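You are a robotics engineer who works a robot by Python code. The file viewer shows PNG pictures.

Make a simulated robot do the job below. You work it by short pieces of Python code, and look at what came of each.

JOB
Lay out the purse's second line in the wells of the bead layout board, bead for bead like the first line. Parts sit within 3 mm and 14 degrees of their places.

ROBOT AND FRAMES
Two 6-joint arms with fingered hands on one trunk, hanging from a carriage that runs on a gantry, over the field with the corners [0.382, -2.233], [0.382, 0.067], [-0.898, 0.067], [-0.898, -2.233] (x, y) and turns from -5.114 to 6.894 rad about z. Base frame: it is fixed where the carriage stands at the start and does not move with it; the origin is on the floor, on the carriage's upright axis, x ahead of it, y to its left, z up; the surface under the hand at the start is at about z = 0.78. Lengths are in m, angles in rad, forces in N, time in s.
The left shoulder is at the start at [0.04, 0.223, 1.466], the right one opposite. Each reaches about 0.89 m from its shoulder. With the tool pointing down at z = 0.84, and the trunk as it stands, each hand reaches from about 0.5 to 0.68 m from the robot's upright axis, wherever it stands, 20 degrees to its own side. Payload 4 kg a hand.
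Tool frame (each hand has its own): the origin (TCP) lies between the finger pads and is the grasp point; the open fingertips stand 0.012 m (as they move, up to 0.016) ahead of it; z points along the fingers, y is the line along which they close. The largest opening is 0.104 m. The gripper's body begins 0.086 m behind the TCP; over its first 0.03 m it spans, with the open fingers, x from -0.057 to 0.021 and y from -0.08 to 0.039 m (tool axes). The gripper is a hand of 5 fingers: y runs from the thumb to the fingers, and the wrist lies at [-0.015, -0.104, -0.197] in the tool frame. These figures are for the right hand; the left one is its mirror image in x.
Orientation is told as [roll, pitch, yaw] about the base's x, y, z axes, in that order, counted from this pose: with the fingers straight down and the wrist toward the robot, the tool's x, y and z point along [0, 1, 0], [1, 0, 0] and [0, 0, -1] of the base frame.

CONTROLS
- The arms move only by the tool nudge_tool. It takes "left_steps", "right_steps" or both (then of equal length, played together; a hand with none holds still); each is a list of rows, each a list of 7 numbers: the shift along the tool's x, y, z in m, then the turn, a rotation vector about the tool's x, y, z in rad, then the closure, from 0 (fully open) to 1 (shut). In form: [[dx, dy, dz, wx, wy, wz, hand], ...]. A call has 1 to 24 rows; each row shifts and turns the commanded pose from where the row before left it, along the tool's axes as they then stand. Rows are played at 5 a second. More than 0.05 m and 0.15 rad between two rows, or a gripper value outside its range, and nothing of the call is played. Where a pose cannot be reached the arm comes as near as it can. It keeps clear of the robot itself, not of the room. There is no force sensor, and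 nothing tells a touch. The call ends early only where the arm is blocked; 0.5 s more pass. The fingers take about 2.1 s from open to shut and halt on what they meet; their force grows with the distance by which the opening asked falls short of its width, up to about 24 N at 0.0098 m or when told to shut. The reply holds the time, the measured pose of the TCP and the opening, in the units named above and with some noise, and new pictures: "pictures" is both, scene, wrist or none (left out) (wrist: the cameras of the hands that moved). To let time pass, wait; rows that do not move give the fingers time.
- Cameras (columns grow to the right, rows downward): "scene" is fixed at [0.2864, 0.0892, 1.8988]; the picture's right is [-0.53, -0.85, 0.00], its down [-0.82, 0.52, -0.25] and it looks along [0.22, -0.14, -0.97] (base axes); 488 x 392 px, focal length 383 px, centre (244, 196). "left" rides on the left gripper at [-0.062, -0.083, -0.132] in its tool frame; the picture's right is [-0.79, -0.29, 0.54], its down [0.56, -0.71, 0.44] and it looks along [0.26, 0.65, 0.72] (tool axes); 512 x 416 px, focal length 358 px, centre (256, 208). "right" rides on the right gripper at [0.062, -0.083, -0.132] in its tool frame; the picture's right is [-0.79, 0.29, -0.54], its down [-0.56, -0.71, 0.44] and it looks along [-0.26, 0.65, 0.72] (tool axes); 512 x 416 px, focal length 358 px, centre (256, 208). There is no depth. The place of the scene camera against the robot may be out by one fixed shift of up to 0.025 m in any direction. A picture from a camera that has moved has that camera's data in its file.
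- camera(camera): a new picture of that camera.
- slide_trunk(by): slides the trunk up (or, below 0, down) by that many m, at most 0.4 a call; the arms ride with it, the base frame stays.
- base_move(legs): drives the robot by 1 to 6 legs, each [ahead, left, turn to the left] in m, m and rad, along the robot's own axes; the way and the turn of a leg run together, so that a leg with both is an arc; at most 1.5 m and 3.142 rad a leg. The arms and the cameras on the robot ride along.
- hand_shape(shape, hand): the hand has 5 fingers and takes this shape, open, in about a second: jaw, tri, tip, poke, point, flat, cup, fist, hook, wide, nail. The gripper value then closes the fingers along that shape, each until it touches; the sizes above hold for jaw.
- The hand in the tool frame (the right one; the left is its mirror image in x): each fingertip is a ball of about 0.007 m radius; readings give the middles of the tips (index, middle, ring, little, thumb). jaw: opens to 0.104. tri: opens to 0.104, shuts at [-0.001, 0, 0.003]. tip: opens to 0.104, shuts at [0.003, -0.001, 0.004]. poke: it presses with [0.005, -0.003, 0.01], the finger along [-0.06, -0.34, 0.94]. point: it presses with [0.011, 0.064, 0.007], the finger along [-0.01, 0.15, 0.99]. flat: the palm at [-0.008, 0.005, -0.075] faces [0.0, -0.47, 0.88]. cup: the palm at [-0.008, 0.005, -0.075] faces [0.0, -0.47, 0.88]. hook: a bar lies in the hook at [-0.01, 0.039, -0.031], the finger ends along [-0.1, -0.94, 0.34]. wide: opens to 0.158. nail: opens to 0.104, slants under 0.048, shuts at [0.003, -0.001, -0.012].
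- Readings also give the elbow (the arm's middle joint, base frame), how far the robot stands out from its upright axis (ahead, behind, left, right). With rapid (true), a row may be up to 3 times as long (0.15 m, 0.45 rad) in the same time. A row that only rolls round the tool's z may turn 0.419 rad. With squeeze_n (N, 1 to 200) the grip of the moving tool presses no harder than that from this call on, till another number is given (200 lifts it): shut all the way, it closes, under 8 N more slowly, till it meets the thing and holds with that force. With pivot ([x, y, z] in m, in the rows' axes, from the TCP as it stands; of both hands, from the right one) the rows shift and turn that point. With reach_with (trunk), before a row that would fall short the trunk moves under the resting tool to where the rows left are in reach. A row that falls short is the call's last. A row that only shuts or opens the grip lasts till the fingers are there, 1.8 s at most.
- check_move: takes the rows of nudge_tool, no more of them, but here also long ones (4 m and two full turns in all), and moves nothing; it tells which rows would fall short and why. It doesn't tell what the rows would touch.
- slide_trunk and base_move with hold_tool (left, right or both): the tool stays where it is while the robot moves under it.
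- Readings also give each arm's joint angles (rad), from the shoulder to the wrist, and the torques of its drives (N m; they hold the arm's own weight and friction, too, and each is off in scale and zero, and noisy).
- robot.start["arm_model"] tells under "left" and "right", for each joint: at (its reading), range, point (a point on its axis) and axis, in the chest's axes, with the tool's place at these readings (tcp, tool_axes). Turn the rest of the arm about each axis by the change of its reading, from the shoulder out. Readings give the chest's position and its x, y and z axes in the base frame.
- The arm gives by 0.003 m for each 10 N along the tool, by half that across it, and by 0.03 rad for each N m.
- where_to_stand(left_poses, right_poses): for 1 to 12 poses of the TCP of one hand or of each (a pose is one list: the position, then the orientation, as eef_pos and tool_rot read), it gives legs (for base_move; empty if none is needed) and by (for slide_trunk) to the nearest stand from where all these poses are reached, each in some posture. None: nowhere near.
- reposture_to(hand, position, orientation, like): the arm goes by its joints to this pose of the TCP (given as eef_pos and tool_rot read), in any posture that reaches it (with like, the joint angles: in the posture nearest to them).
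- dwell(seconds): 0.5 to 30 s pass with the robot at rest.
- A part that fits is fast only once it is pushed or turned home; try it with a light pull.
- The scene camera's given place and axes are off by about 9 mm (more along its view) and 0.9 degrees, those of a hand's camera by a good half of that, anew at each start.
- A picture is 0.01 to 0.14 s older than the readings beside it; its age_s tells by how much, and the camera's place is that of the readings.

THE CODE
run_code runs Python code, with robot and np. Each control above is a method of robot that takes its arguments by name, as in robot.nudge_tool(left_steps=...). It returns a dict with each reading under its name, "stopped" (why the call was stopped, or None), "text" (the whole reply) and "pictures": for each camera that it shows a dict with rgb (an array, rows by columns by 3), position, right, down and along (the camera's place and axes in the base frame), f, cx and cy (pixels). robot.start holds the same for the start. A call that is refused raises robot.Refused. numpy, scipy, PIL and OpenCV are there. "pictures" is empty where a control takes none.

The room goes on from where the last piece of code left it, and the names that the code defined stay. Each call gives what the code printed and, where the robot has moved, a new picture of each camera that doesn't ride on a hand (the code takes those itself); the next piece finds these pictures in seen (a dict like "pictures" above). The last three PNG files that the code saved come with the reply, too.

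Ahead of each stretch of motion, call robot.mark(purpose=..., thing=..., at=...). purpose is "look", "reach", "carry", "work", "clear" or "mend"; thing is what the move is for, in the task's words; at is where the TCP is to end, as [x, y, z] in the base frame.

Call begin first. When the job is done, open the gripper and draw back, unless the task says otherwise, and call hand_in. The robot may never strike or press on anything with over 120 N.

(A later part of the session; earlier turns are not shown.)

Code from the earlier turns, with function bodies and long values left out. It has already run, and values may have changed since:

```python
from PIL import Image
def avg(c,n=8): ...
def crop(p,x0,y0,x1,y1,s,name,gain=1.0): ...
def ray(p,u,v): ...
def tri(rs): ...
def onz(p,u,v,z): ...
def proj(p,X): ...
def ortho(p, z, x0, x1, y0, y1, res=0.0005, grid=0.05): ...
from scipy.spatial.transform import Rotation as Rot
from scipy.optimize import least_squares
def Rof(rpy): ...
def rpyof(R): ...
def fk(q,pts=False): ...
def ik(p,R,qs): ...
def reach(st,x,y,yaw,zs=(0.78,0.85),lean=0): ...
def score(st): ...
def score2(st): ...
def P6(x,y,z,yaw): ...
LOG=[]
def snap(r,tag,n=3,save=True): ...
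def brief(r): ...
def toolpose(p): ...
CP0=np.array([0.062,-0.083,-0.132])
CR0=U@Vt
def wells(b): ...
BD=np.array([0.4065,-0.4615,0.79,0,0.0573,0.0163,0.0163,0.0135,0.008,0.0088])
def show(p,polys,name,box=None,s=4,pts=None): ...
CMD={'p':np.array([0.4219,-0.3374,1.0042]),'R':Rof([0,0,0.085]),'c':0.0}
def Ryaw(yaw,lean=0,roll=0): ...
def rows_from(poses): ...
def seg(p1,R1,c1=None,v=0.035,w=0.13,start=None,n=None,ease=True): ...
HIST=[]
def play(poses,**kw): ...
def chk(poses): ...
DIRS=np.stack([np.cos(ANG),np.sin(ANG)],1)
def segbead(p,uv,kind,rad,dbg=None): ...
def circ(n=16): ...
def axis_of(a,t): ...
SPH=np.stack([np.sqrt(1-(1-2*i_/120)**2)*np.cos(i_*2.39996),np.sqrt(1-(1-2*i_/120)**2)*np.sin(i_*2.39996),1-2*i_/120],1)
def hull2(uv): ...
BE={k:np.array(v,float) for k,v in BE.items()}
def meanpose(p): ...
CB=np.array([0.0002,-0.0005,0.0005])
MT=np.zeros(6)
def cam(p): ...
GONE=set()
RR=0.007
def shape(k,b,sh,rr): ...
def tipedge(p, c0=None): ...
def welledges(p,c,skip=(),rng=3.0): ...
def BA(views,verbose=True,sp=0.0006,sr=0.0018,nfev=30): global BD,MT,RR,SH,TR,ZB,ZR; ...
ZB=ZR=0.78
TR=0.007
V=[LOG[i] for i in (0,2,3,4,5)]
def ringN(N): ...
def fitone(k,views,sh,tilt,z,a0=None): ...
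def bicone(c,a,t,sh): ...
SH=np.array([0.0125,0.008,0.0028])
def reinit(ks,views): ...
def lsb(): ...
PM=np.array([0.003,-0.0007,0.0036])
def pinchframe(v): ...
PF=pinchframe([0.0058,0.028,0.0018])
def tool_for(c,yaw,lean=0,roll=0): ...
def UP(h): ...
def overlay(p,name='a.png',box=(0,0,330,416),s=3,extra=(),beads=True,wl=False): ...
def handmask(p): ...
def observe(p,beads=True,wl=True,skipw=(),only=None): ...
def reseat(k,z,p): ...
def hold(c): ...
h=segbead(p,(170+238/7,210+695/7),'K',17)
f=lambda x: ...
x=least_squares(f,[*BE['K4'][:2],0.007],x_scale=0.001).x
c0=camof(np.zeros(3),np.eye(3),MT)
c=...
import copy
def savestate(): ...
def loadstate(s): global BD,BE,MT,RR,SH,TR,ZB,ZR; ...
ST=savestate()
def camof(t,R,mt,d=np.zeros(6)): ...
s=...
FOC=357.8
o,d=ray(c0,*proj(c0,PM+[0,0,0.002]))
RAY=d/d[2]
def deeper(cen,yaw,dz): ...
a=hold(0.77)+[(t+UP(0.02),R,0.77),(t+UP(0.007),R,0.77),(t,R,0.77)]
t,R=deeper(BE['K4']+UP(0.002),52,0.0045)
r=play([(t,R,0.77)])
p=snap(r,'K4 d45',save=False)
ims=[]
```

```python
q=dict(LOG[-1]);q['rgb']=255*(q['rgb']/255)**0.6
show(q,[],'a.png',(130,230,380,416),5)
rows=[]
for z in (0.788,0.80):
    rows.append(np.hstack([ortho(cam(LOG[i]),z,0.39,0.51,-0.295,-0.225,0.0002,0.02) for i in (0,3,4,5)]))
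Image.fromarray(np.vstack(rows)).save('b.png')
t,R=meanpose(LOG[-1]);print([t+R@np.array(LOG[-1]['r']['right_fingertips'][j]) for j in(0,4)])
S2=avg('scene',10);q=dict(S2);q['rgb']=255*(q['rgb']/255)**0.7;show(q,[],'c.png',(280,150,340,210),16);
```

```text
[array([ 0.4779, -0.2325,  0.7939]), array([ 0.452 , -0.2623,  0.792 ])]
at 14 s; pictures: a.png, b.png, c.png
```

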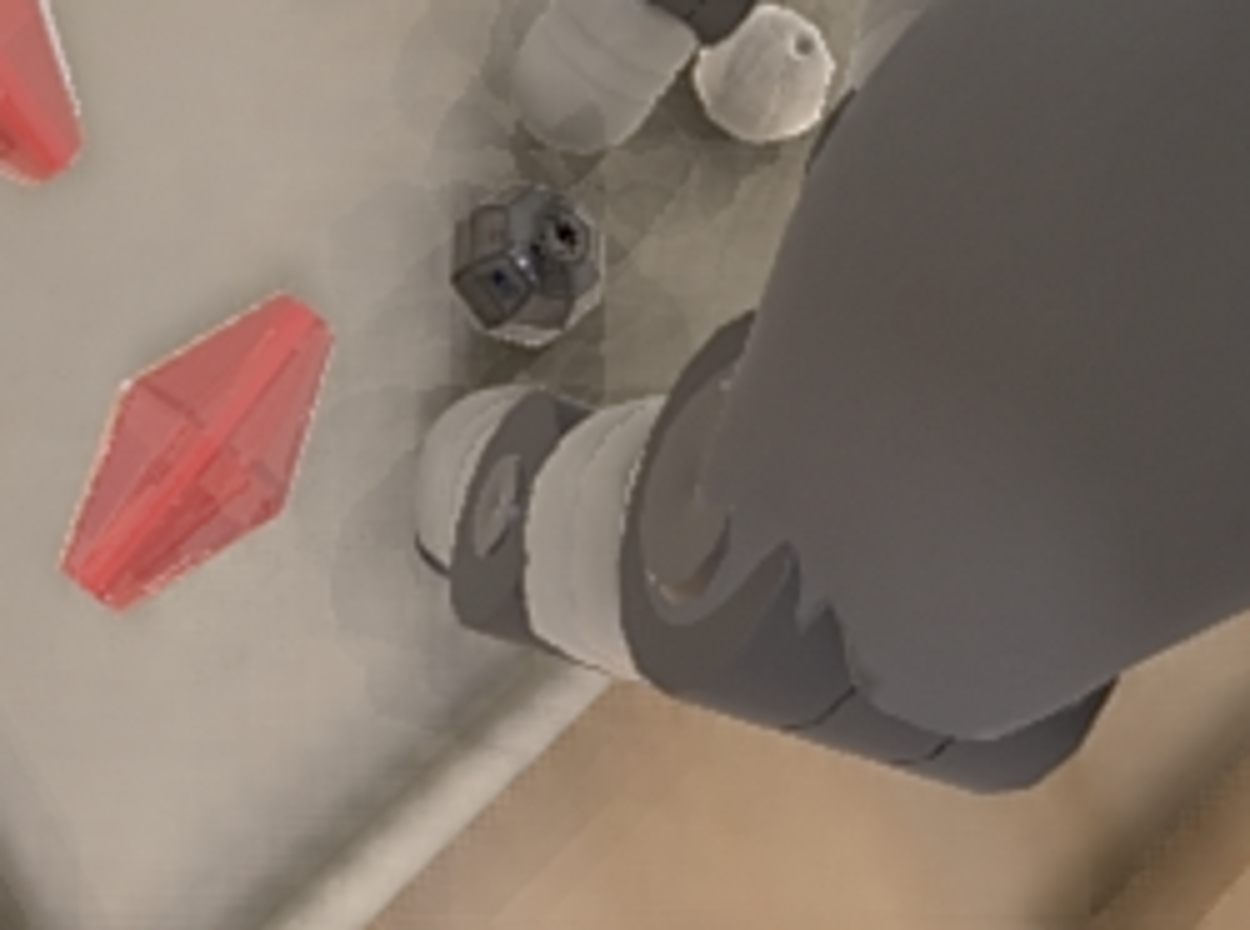

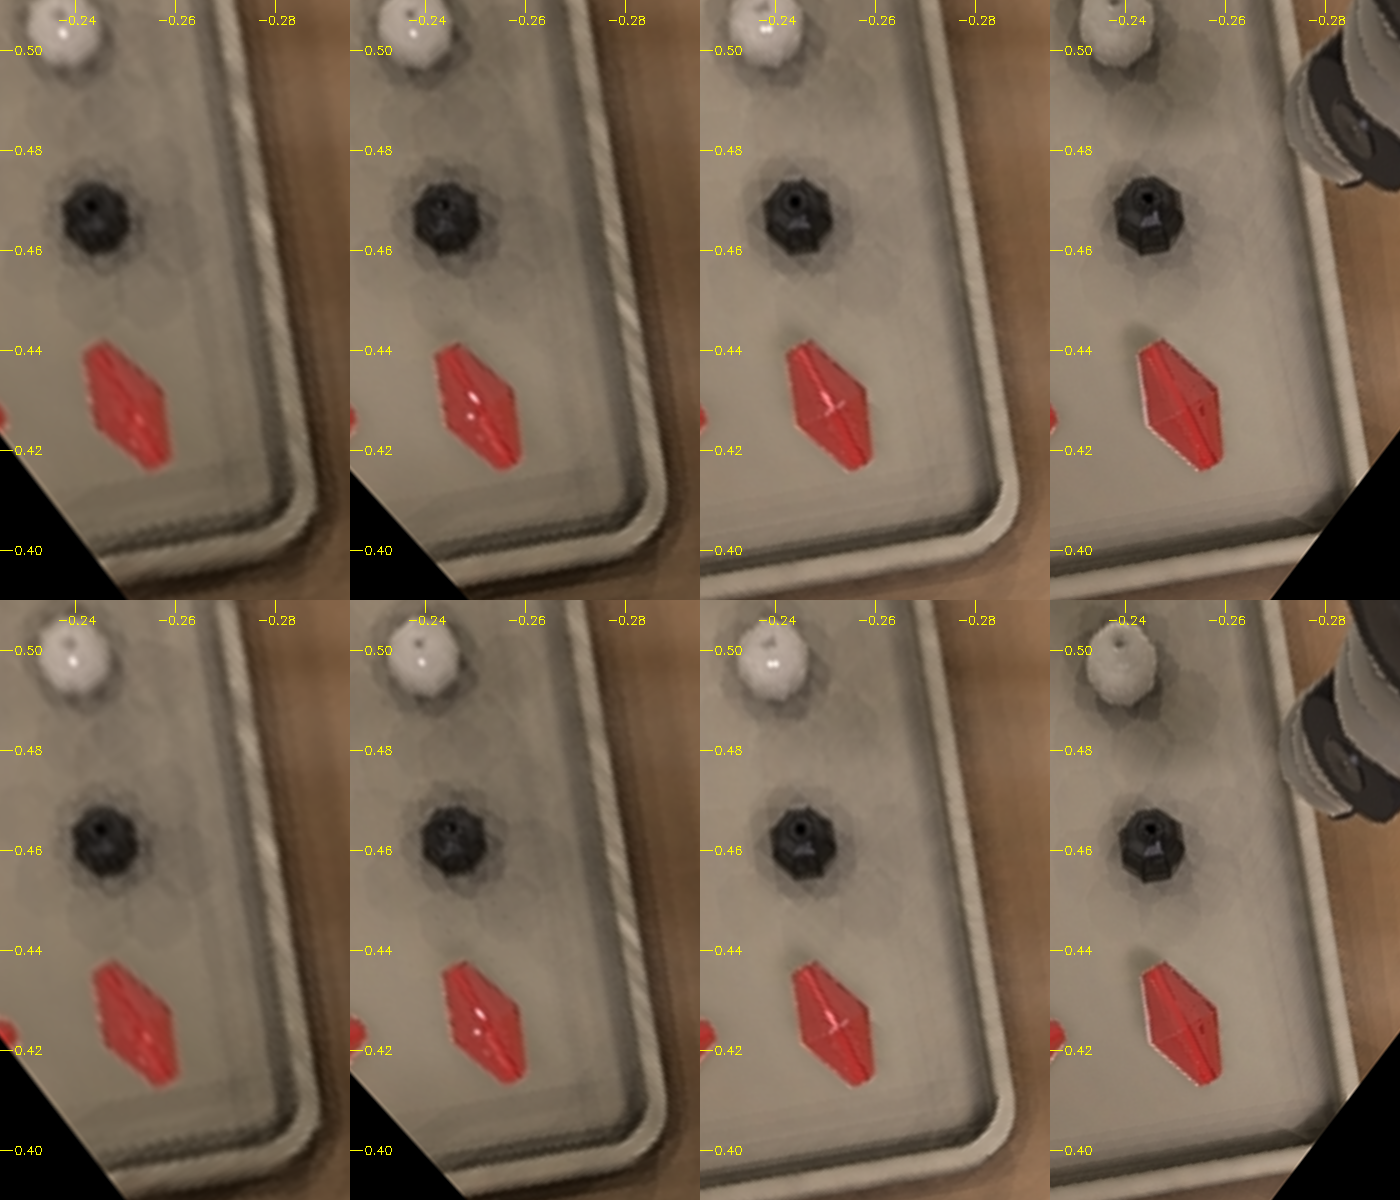

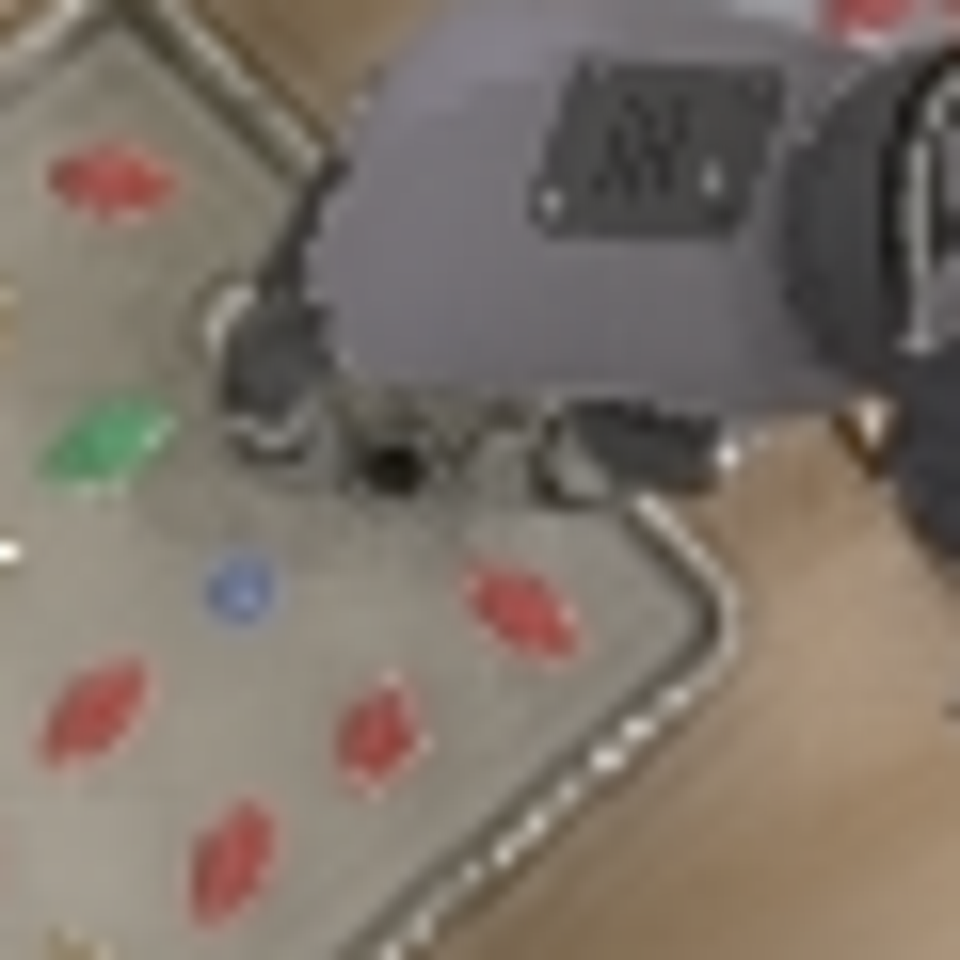

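```python
t,R=tool_for(BE['K4']+UP(0.0005),52);print(t)
r=play([(t+UP(0.0005),R,0.77),(t,R,0.77)]);print(r['right_joint torques']);snap(r,'K4 d3',save=False)
r=play(hold(1.0),squeeze_n=2);p1=snap(r,'K4 shut2',save=False);print(r['right_joint torques'])
def strip(ids,name='b.png',box=(185,215,285,350),s=5,g=0.7):
    ims=[]
    for i in ids:
        q=dict(LOG[i]);q['rgb']=255*(q['rgb']/255)**g;ims.append(show(q,[],None,box,s))
    Image.fromarray(np.hstack(ims)).save(name)
strip((8,-2,-1))
```

```text
[ 0.4645 -0.249   0.7966]
t 14.6 stop None cmd [ 0.4645 -0.249   0.7966] err mm [-0.1 -0.8  1.3] rot [-3. -3. -4.] w 0.0225 tips [0.0066, 0.0185, 0.0035] [-0.0005, -0.0187, 0.003] cz 1.3615
[6.62, 5.17, 1.04, 7.09, -0.24, 0.64, -0.06]
t 15.7 stop None cmd [ 0.4645 -0.249   0.7966] err mm [ 0.  -0.7  1.5] rot [-3. -2. -4.] w 0.0086 tips [0.0059, 0.0089, 0.0033] [-0.0002, -0.0137, 0.0032] cz 1.3616
[7.09, 4.89, 1.01, 7.53, -0.36, 0.56, -0.03]
at 16 s; pictures: scene, b.png
```

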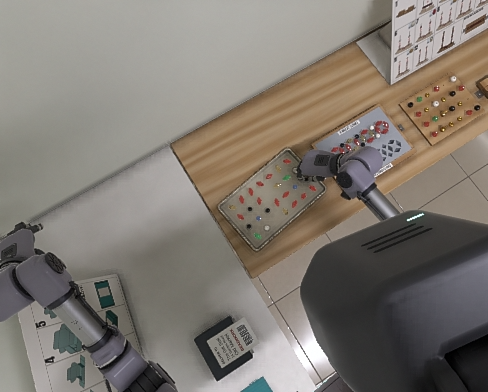

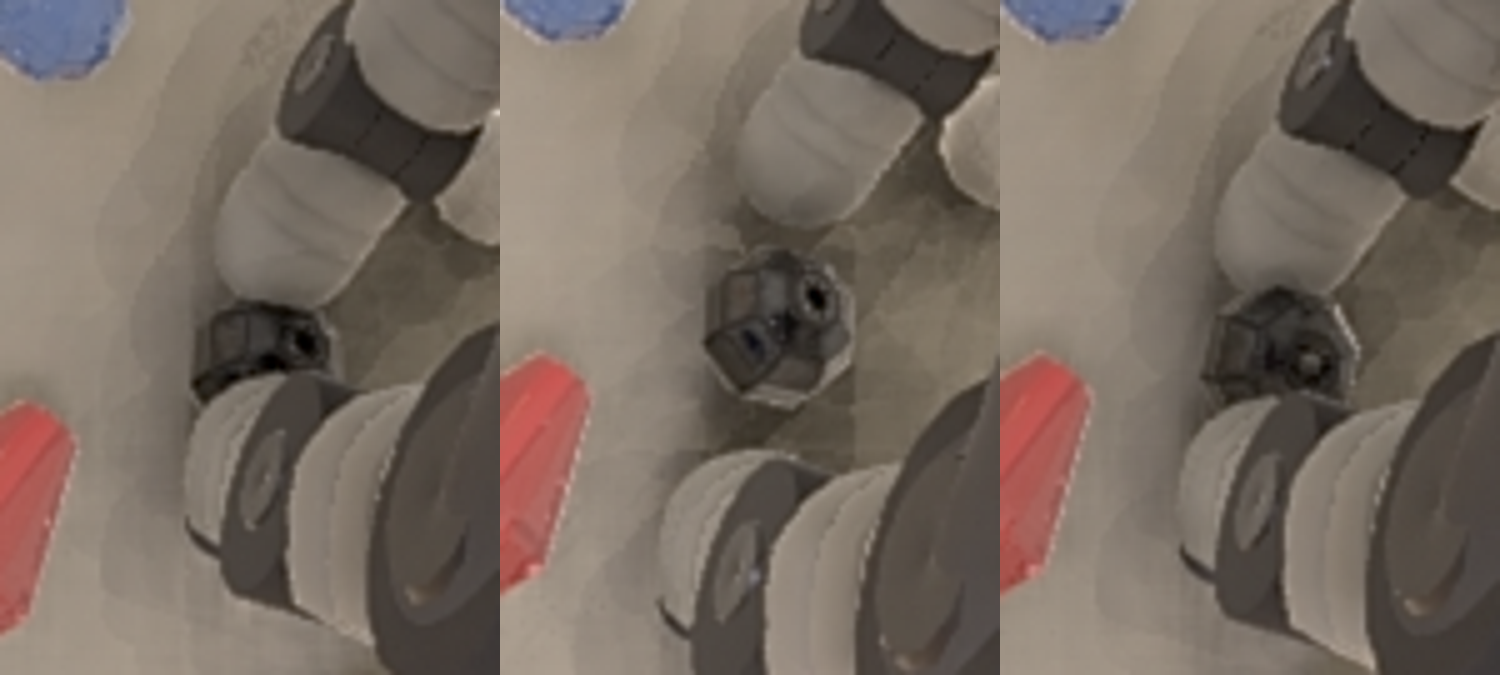

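```python
robot.mark(purpose='carry',thing='black bead',at=[0.424,-0.405,0.81])
a=seg(CMD['p']+UP(0.004),CMD['R'],n=1);a+=seg(CMD['p']+UP(0.02),CMD['R'],n=2,start=a[-1])
r=play(a);p=snap(r,'K4 lift2',save=False);print(r['right_joint torques'])
strip((-3,-2,-1))
```

```text
t 16.8 stop None cmd [ 0.4645 -0.249   0.8166] err mm [-0.3 -2.5  0.8] rot [-4. -1. -3.] w 0.0086 tips [0.0056, 0.0092, 0.0037] [0.0, -0.0131, 0.0027] cz 1.3616
[7.01, 4.77, 0.59, 7.74, -0.27, 0.76, 0.04]
at 17 s; pictures: scene, b.png
```

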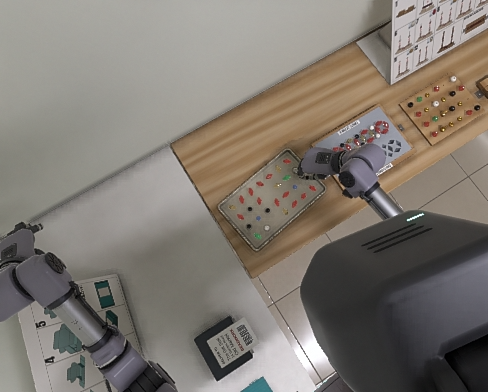

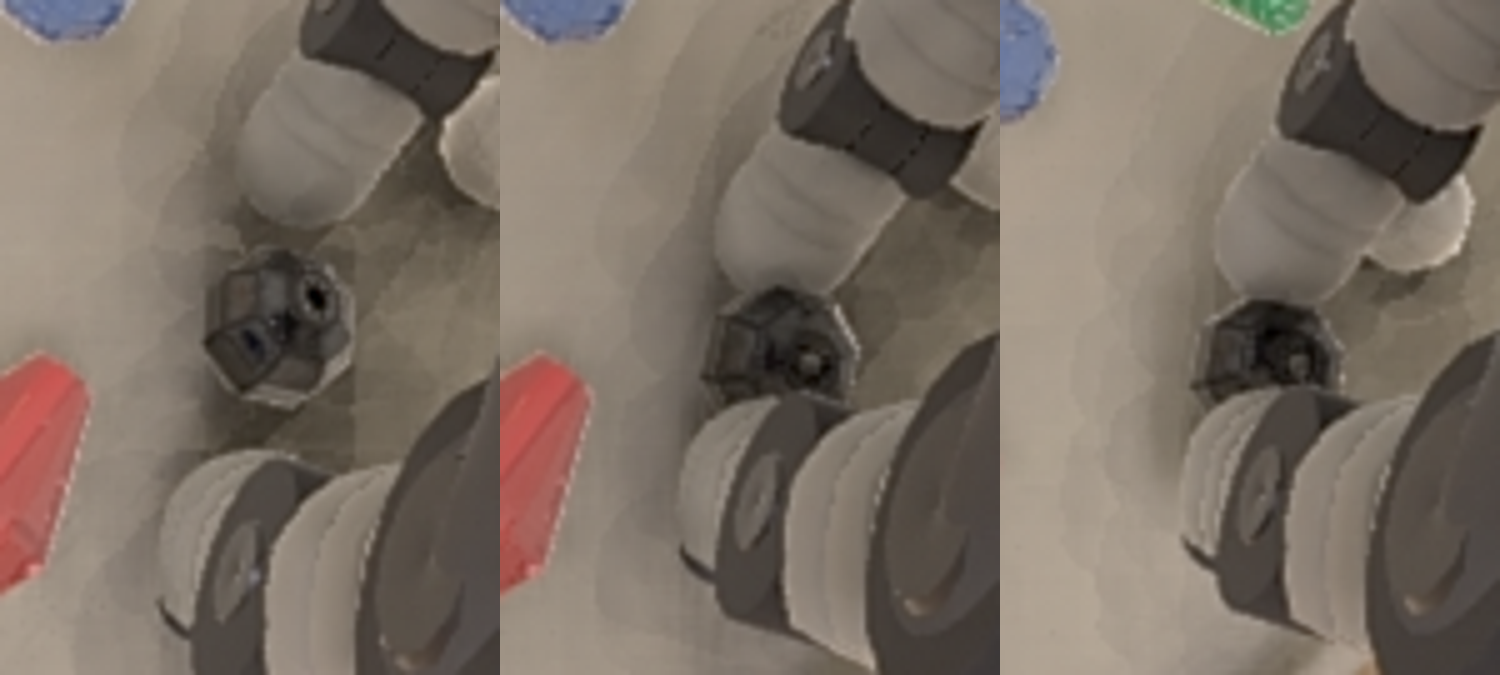

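```python
cmd=r['cmd'];r=robot.dwell(seconds=2.0);r['cmd']=cmd;print(r['right_width'],r['right_fingertips']);snap(r,'K4 dwell',save=False)
strip((-3,-2,-1),box=(210,245,270,325),s=8,g=0.55)
```

```text
0.0087 [[0.0056, 0.0092, 0.0037], [-0.0104, -0.0043, -0.052], [-0.0259, -0.0067, -0.0599], [-0.0416, -0.009, -0.0656], [-0.0011, -0.0132, 0.0029]]
at 19 s; pictures: scene, b.png
```

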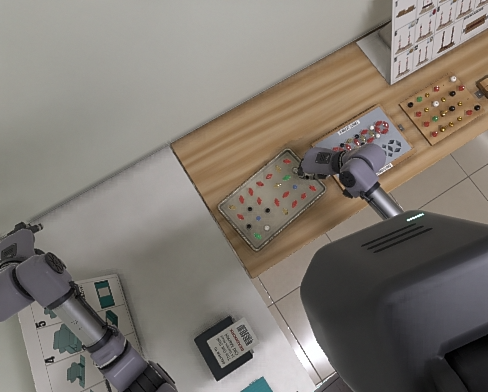

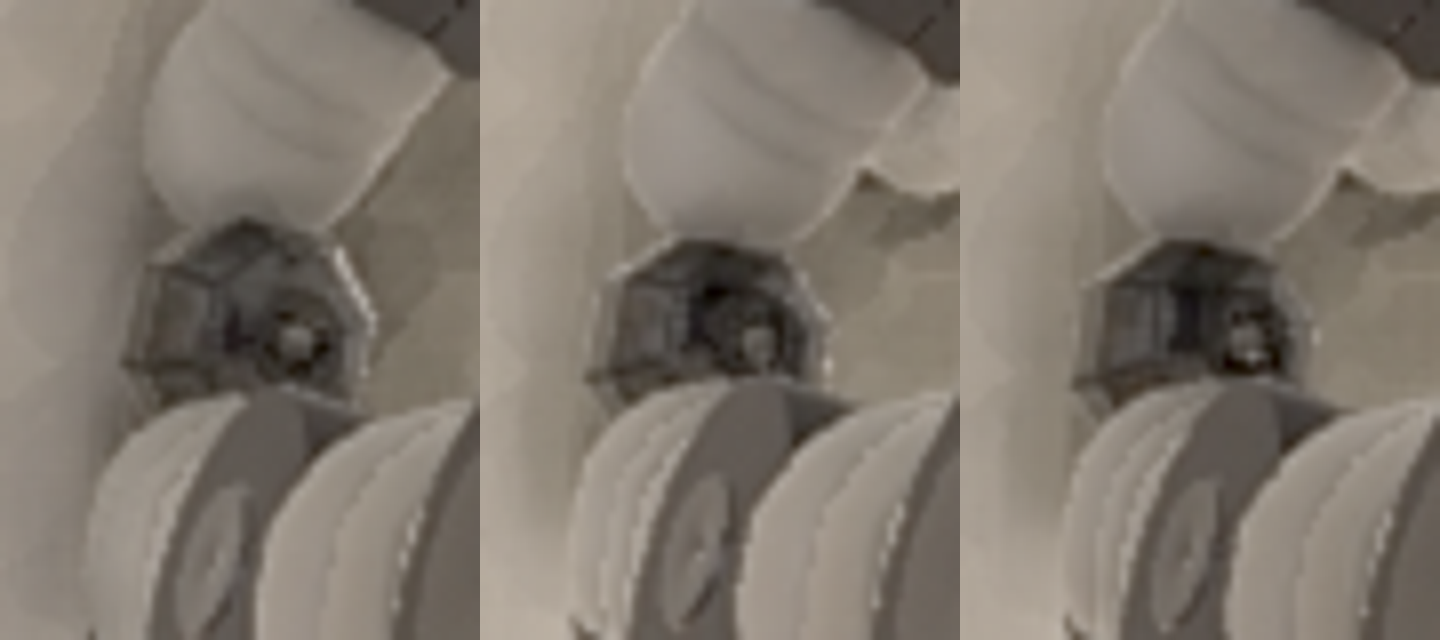

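```python
def WC(k): return wells(BD)[k].mean(0)
def bez(p1,R1,h0=0.02,h1=0.02,c1=None,v=0.04,w=0.135,start=None,nmin=2):
    # arc from the present pose to (p1,R1): leaves upward, arrives downward, eased
    p0,R0_,c0=start or (CMD['p'],CMD['R'],CMD['c']);c1=c0 if c1 is None else c1;p1=np.array(p1,float)
    rv=Rot.from_matrix(R0_.T@R1).as_rotvec()
    for n in range(nmin,25):
        u=np.arange(n+1)/n;s=0.45*u+0.55*(3*u**2-2*u**3);m=3*s**2-2*s**3
        P_=np.outer((1-s)**3,p0)+np.outer(3*s*(1-s)**2,p0+UP(h0))+np.outer(3*s**2*(1-s),p1+UP(h1))+np.outer(s**3,p1)
        if np.linalg.norm(np.diff(P_,axis=0),axis=1).max()<=min(v*1.2,0.049) and np.diff(s).max()*np.linalg.norm(rv)<=min(w*1.1,0.149):break
    return [(P_[i],R0_@Rot.from_rotvec(rv*s[i]).as_matrix(),c1) for i in range(1,n+1)]
GONE.add('K4')
HB=np.array([0.0017,-0.0025,0.008])   # held bead in the tool frame
def tool_held(c,R,hb): return np.array(c)-R@hb-CB,R
R=Ryaw(10)@PF.T
t,R=tool_held(WC('f1')+UP(0.025),R,HB)
robot.mark(purpose='carry',thing='black bead',at=[float(v) for v in t-UP(0.02)])
a=bez(t,R,0.035,0.02);print(len(a),[q[0].round(3) for q in a]);chk(a)
r=play(a);p=snap(r,'f1 hover',save=False);observe(p);print(list(p['ob']),len(p['we']))
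overlay(p,wl=True);strip((-2,-1),box=(210,245,270,325),s=8,g=0.55)
```

```text
7 [array([ 0.463, -0.253,  0.826]), array([ 0.459, -0.271,  0.836]), array([ 0.45 , -0.306,  0.843]), array([ 0.439, -0.348,  0.845]), array([ 0.43 , -0.382,  0.842]), array([ 0.425, -0.4  ,  0.837]), array([ 0.424, -0.404,  0.831])]
every row is in reach
right fingertips at the last pose, as now bent (base frame): [[0.433, -0.4, 0.829], [0.416, -0.416, 0.884], [0.412, -0.432, 0.89], [0.409, -0.448, 0.896], [0.411, -0.406, 0.828]]
t 20.6 stop None cmd [ 0.4238 -0.4044  0.8314] err mm [-1.  -1.8  0.5] rot [ 1.  5. -1.] w 0.0002 tips [0.007, 0.0034, 0.0044] [0.0003, -0.0078, 0.0024] cz 1.3617
[] 76
at 21 s; pictures: scene, a.png, b.png
```

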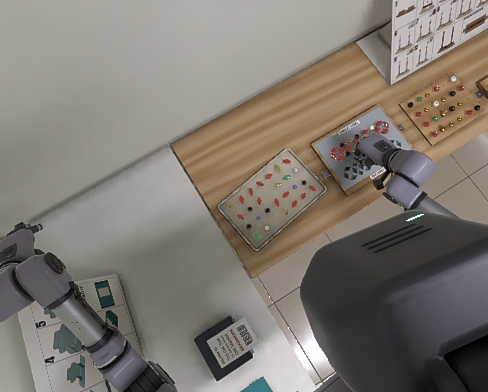

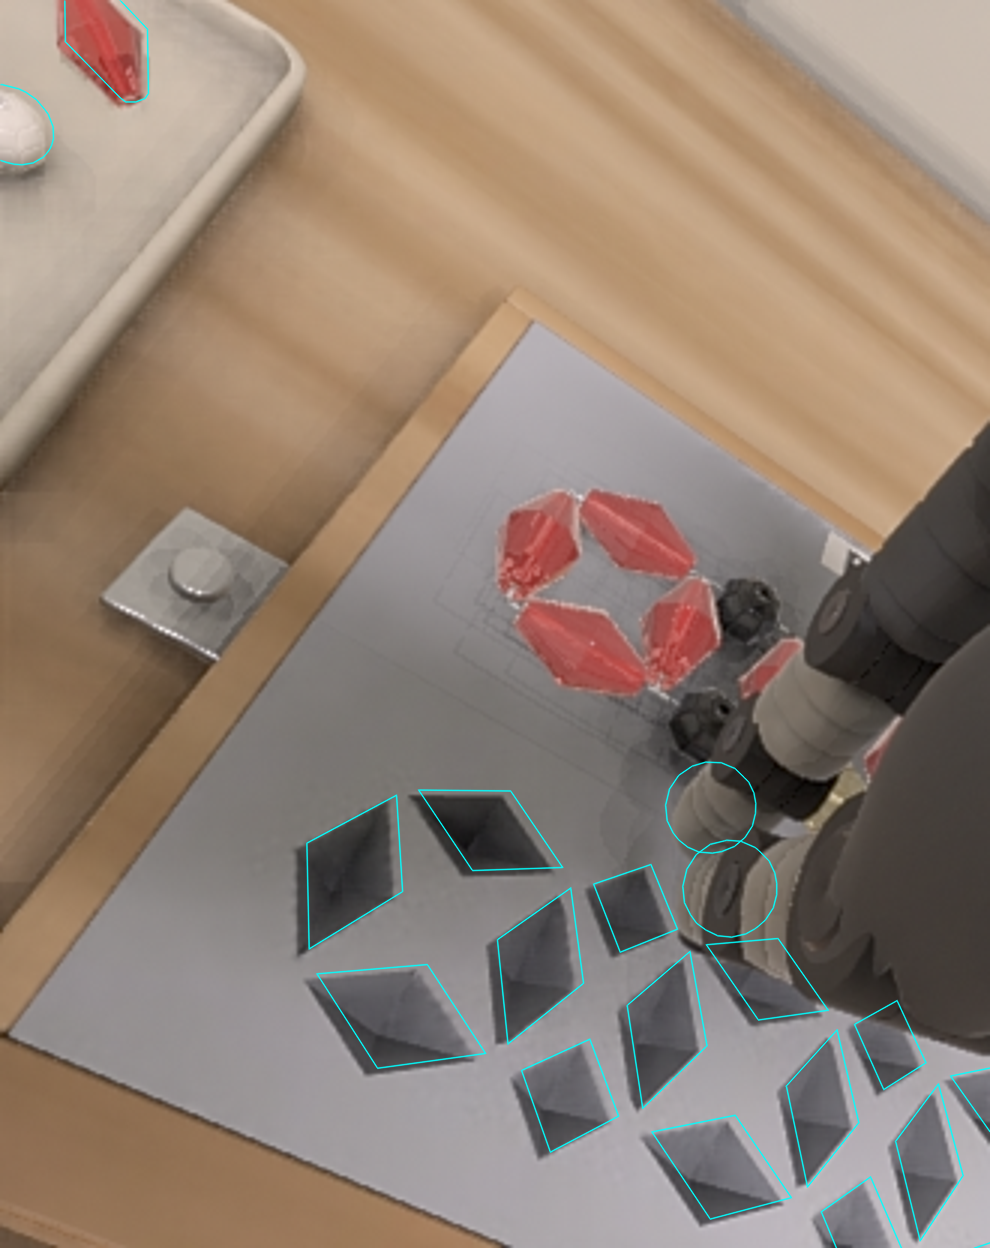

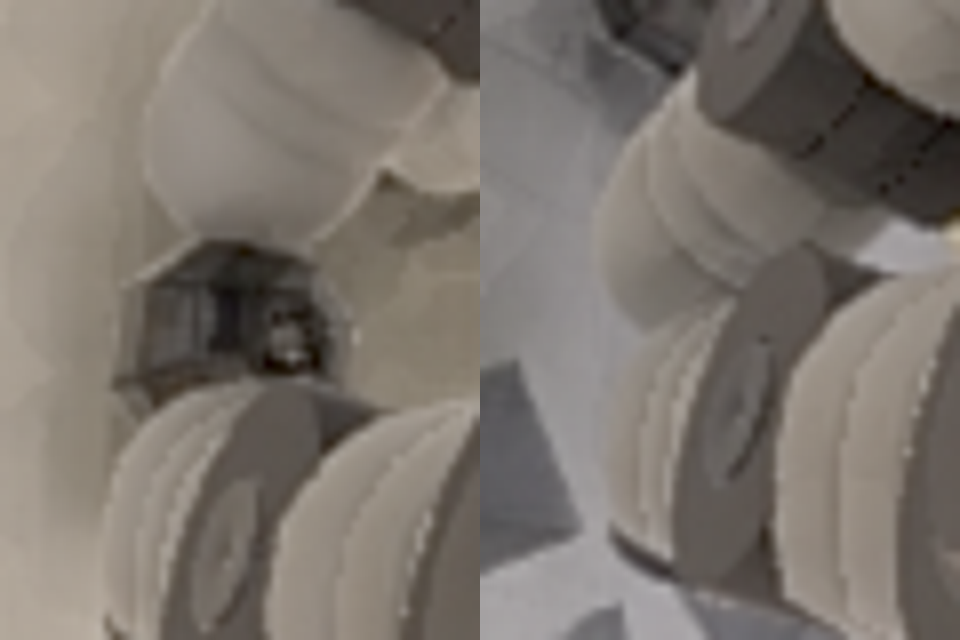

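```python
S3=avg('scene',8);crop(S3,260,100,420,230,9,'a.png',1.2)
print(r['text'])
```

```text
clock: 20.6
left_eef_pos: [0.5925, 0.424, 1.0301]
left_tool_rot: [0.0, -0.001, -0.002]
left_width: 0.1036
left_shape: jaw
left_fingertips: [[-0.0114, 0.058, 0.0026], [0.0103, 0.0586, 0.0041], [0.0317, 0.0589, -0.0002], [0.0548, 0.0554, -0.0184], [-0.0001, -0.0589, 0.0026]]
left_joint angles: [0.504, 0.316, 0.0, 1.632, 0.365, -1.489, -0.052]
left_joint torques: [14.92, 5.82, -1.22, 7.54, -0.77, 0.6, 0.04]
left_elbow: [0.2169, 0.3483, 1.0897]
right_eef_pos: [0.4228, -0.4062, 0.8319]
right_tool_rot: [0.014, -0.057, -0.031]
right_width: 0.0002
right_shape: tip
right_fingertips: [[0.007, 0.0034, 0.0044], [-0.0107, -0.0042, -0.05], [-0.0263, -0.0073, -0.0584], [-0.0426, -0.0096, -0.0644], [0.0003, -0.0078, 0.0024]]
right_joint angles: [-0.461, 0.609, 0.0, 1.869, 0.278, -0.695, 0.443]
right_joint torques: [3.45, 7.99, 0.69, 6.37, -1.08, 0.75, -0.02]
right_elbow: [-0.0031, -0.4249, 1.0967]
right joints allow a turn about the tool's z of: [2.269, -2.443]
trunk travel left (down, up): [-0.534, 0.266]
robot x, y, heading: [0.0207, -0.0008, 0.086]
stands out: [0.684, 0.123, 0.433, 0.504]
chest position: [0.0198, 0.0006, 1.3617]
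chest axes: [[0.9964, 0.0848, 0.0], [-0.0848, 0.9964, 0.0], [0.0, 0.0, 1.0]]
at 21 s; pictures: a.png
```

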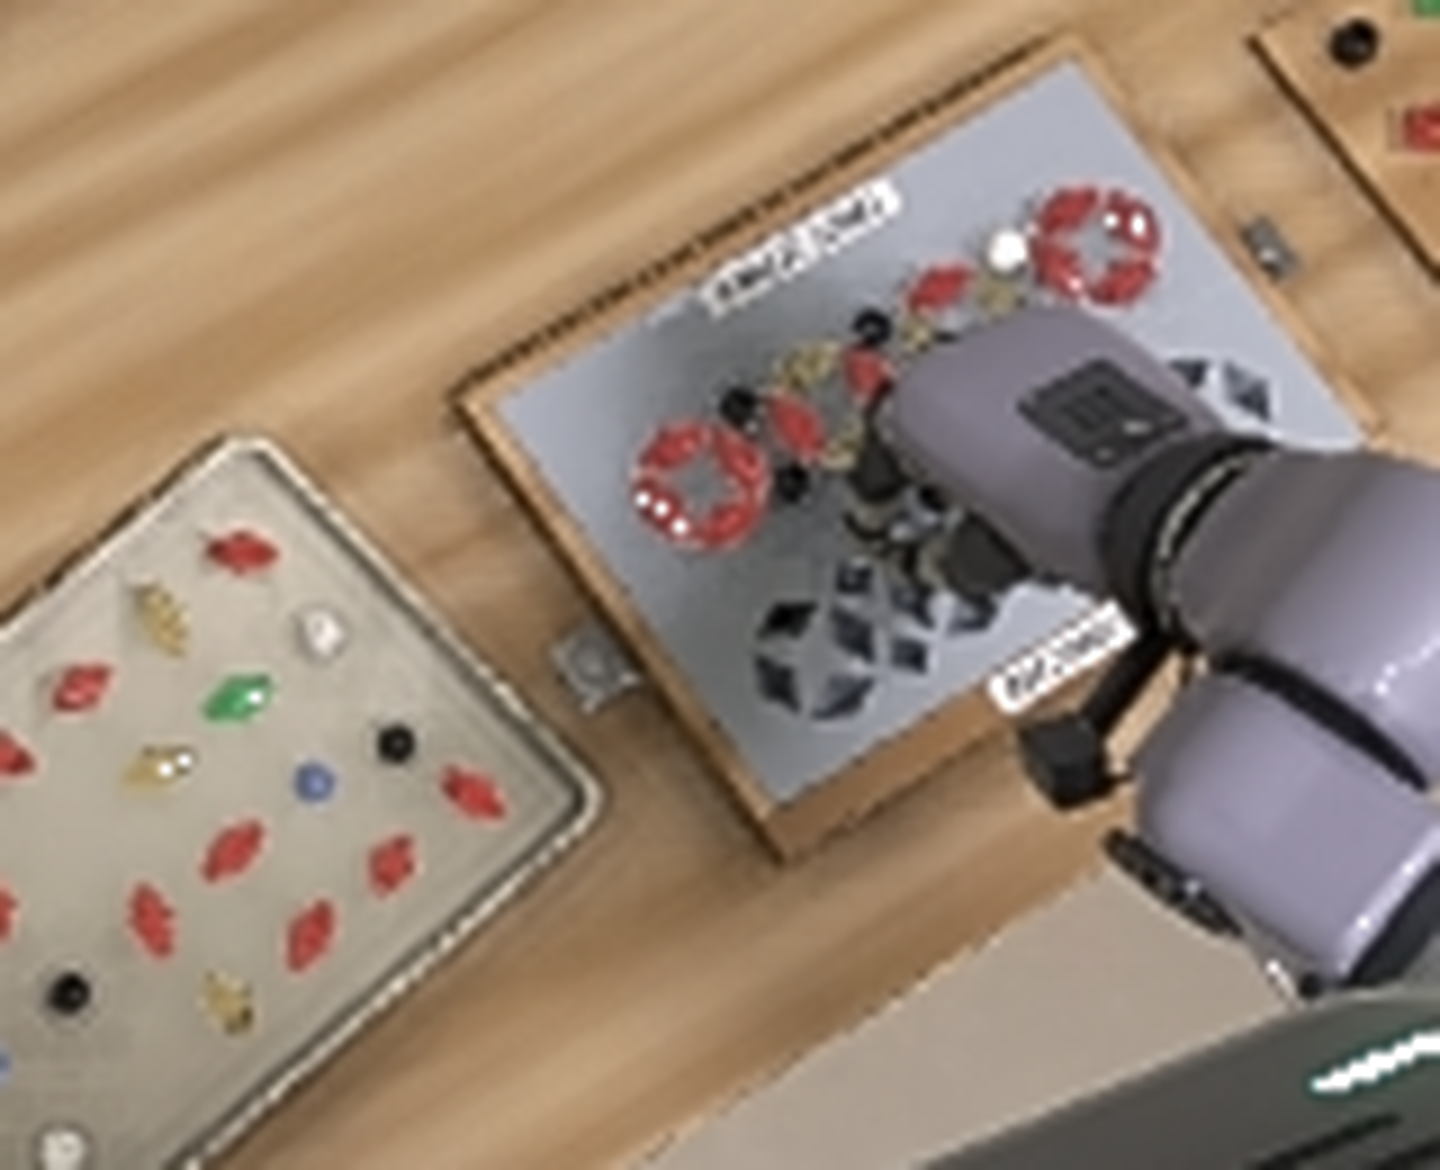

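```python
GONE.discard('K4')
p=LOG[-1];V.append(p);c=cam(p);p['we']=[w for w in welledges(p,c,rng=5) if not handmask(p)[int(w[2][1]),int(w[2][0])]];print(len(p['we']))
for i in (10,12,14):
    observe(LOG[i],wl=False);LOG[i]['ob'].pop('K4',None);V.append(LOG[i])
LOG[10]['nocmd']=True;LOG[12]['nocmd']=True
BA(V);observe(p);print(len(p['we']));BA(V)
for q in V:print(q['tag'],q['d']*1000)
overlay(p,wl=True)
print([np.round(h[2]*1000,1) for h in HIST])
```

```text
118
cost 108.08249240911395 3704 nfev 18
MT [-4.3439  3.2304  1.7302 -0.6197  8.089   5.5757] [0.6786 0.7045 1.1222 1.9241 1.7894 3.5661]
BD [ 0.4067 -0.4585  0.7962  0.0012  0.056   0.016   0.016   0.0136  0.0079  0.0086] [1.1747 0.6941 1.6099 3.6237 0.2165 0.0698 0.0714 0.1559 0.0876 0.0629]
SH [0.0125 0.0079 0.0027] 0.006789782716257411 ZB 0.7920113530672994 0.7911227082885024 1.278129507241433 TR 0.006864330113574644
119
cost 107.79426789706761 3705 nfev 11
MT [-4.3686  3.2683  1.7766 -0.6381  8.2321  5.6953] [0.6783 0.704  1.1215 1.92   1.7932 3.5645]
BD [ 0.4068 -0.4585  0.7961  0.0013  0.056   0.016   0.016   0.0136  0.0079  0.0086] [1.1747 0.6939 1.6144 3.6258 0.2166 0.07   0.0705 0.1573 0.0918 0.0634]
SH [0.0125 0.0079 0.0027] 0.0067905679234022175 ZB 0.7919540122273612 0.7910685727278872 1.278095074937224 TR 0.006865418900964846
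start [-0.1035 -0.2403  0.0752 -0.7824  0.4163 -0.0423]
base [ 0.2252  0.1556 -0.3844  0.2263 -0.4191 -0.2835]
trunk [-0.2131 -0.6862  0.4728 -0.5782 -0.099  -0.4088]
a1 [-0.3363  0.2966 -0.109   0.3329  0.1645  0.9832]
a2 [ 0.2652 -0.0159  0.3688  0.596  -0.7539  1.0037]
K4 hover [-0.2855 -0.0444 -0.2409 -0.2882  0.1836 -0.131 ]
K4 down [ 0.3055  0.3744  0.3412  0.0729  0.1196 -0.1194]
K4 lift [-0.34   -0.7771 -0.221  -0.3309 -0.8387 -0.7048]
f1 hover [ 0.2675  0.0648  0.0387  0.8368  0.2207 -0.0685]
K4 d2 [ 0.4045  0.7304  0.5898  0.6229  0.4639 -0.1332]
K4 d3 [ 0.0751  0.0094 -0.3453 -0.0432  0.7835  0.0831]
K4 lift2 [-0.1971 -0.1531 -0.457  -0.3406 -0.186  -0.7822]
[array([ 1.1, -0.7, -0.3]), array([-0.4, -0.5,  1.7]), array([ 0.4, -0.2,  0.6]), array([-0.5, -0.9,  0.2]), array([-0.3, -0.9,  0.7]), array([ 1.3, -0.6,  1.4]), array([-0.4, -1.6,  0.7]), array([ 0.4, -1.2,  4. ]), array([-0.1, -0.8,  1.3]), array([ 0. , -0.7,  1.5]), array([-0.3, -2.5,  0.8]), array([-1. , -1.8,  0.5])]
at 21 s; pictures: a.png
```

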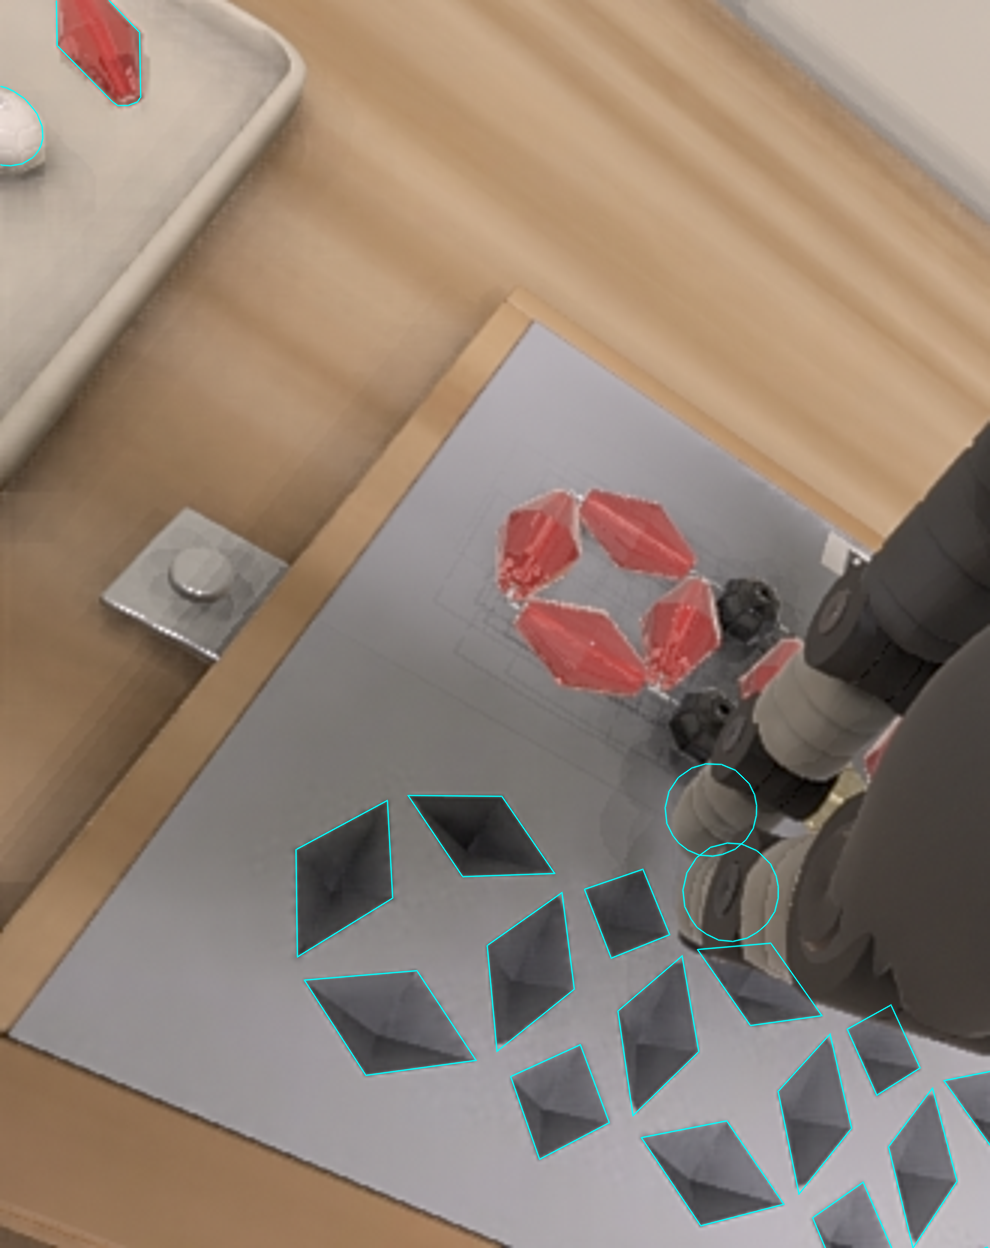

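```python
CB=np.array([0.0,-0.0009,0.0006])
R=Ryaw(58);t=BE['K3']+UP(0.06)
robot.mark(purpose='mend',thing='black bead',at=[float(v) for v in BE['K3']])
a=bez(t,R,0.035,0.01);chk(a)
r=play(a);p=snap(r,'K3 high',save=False)
r=robot.hand_shape(shape='nail',hand='right');CMD['c']=0.0;print(r['right_fingertips'],r['right_width'],r['right_eef_pos'])
a=seg(BE['K3']+UP(0.03),R,n=6);a=[(q[0],q[1],0.76) for q in a]
r=play(a,squeeze_n=200);p2=snap(r,'K3 hover');print(r['right_fingertips'])
overlay(p);
```

```text
every row is in reach
right fingertips at the last pose, as now bent (base frame): [[0.438, -0.094, 0.848], [0.448, -0.109, 0.902], [0.46, -0.12, 0.91], [0.472, -0.131, 0.916], [0.438, -0.107, 0.849]]
t 23.3 stop None cmd [ 0.442  -0.0991  0.8511] err mm [-0.6 -0.2 -0.1] rot [-1. -3. -3.] w 0.0002 tips [0.007, 0.0034, 0.0044] [0.0003, -0.0078, 0.0024] cz 1.3616
[[0.0104, 0.0506, 0.0048], [-0.0098, -0.0038, -0.0469], [-0.0259, -0.0073, -0.055], [-0.0422, -0.0101, -0.0624], [0.0003, -0.0571, 0.0019]] 0.0972 [0.4414, -0.0993, 0.8512]
t 25.9 stop None cmd [ 0.442  -0.0991  0.8211] err mm [-0.2 -0.9  1.2] rot [-2.  0.  4.] w 0.0302 tips [0.0076, 0.0196, -0.011] [0.0011, -0.0215, -0.0132] cz 1.3616
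[[0.0076, 0.0196, -0.011], [-0.0098, -0.0038, -0.0469], [-0.0259, -0.0073, -0.055], [-0.0422, -0.0101, -0.0624], [0.0011, -0.0215, -0.0132]]
at 26 s; pictures: scene, v18.png, a.png
```

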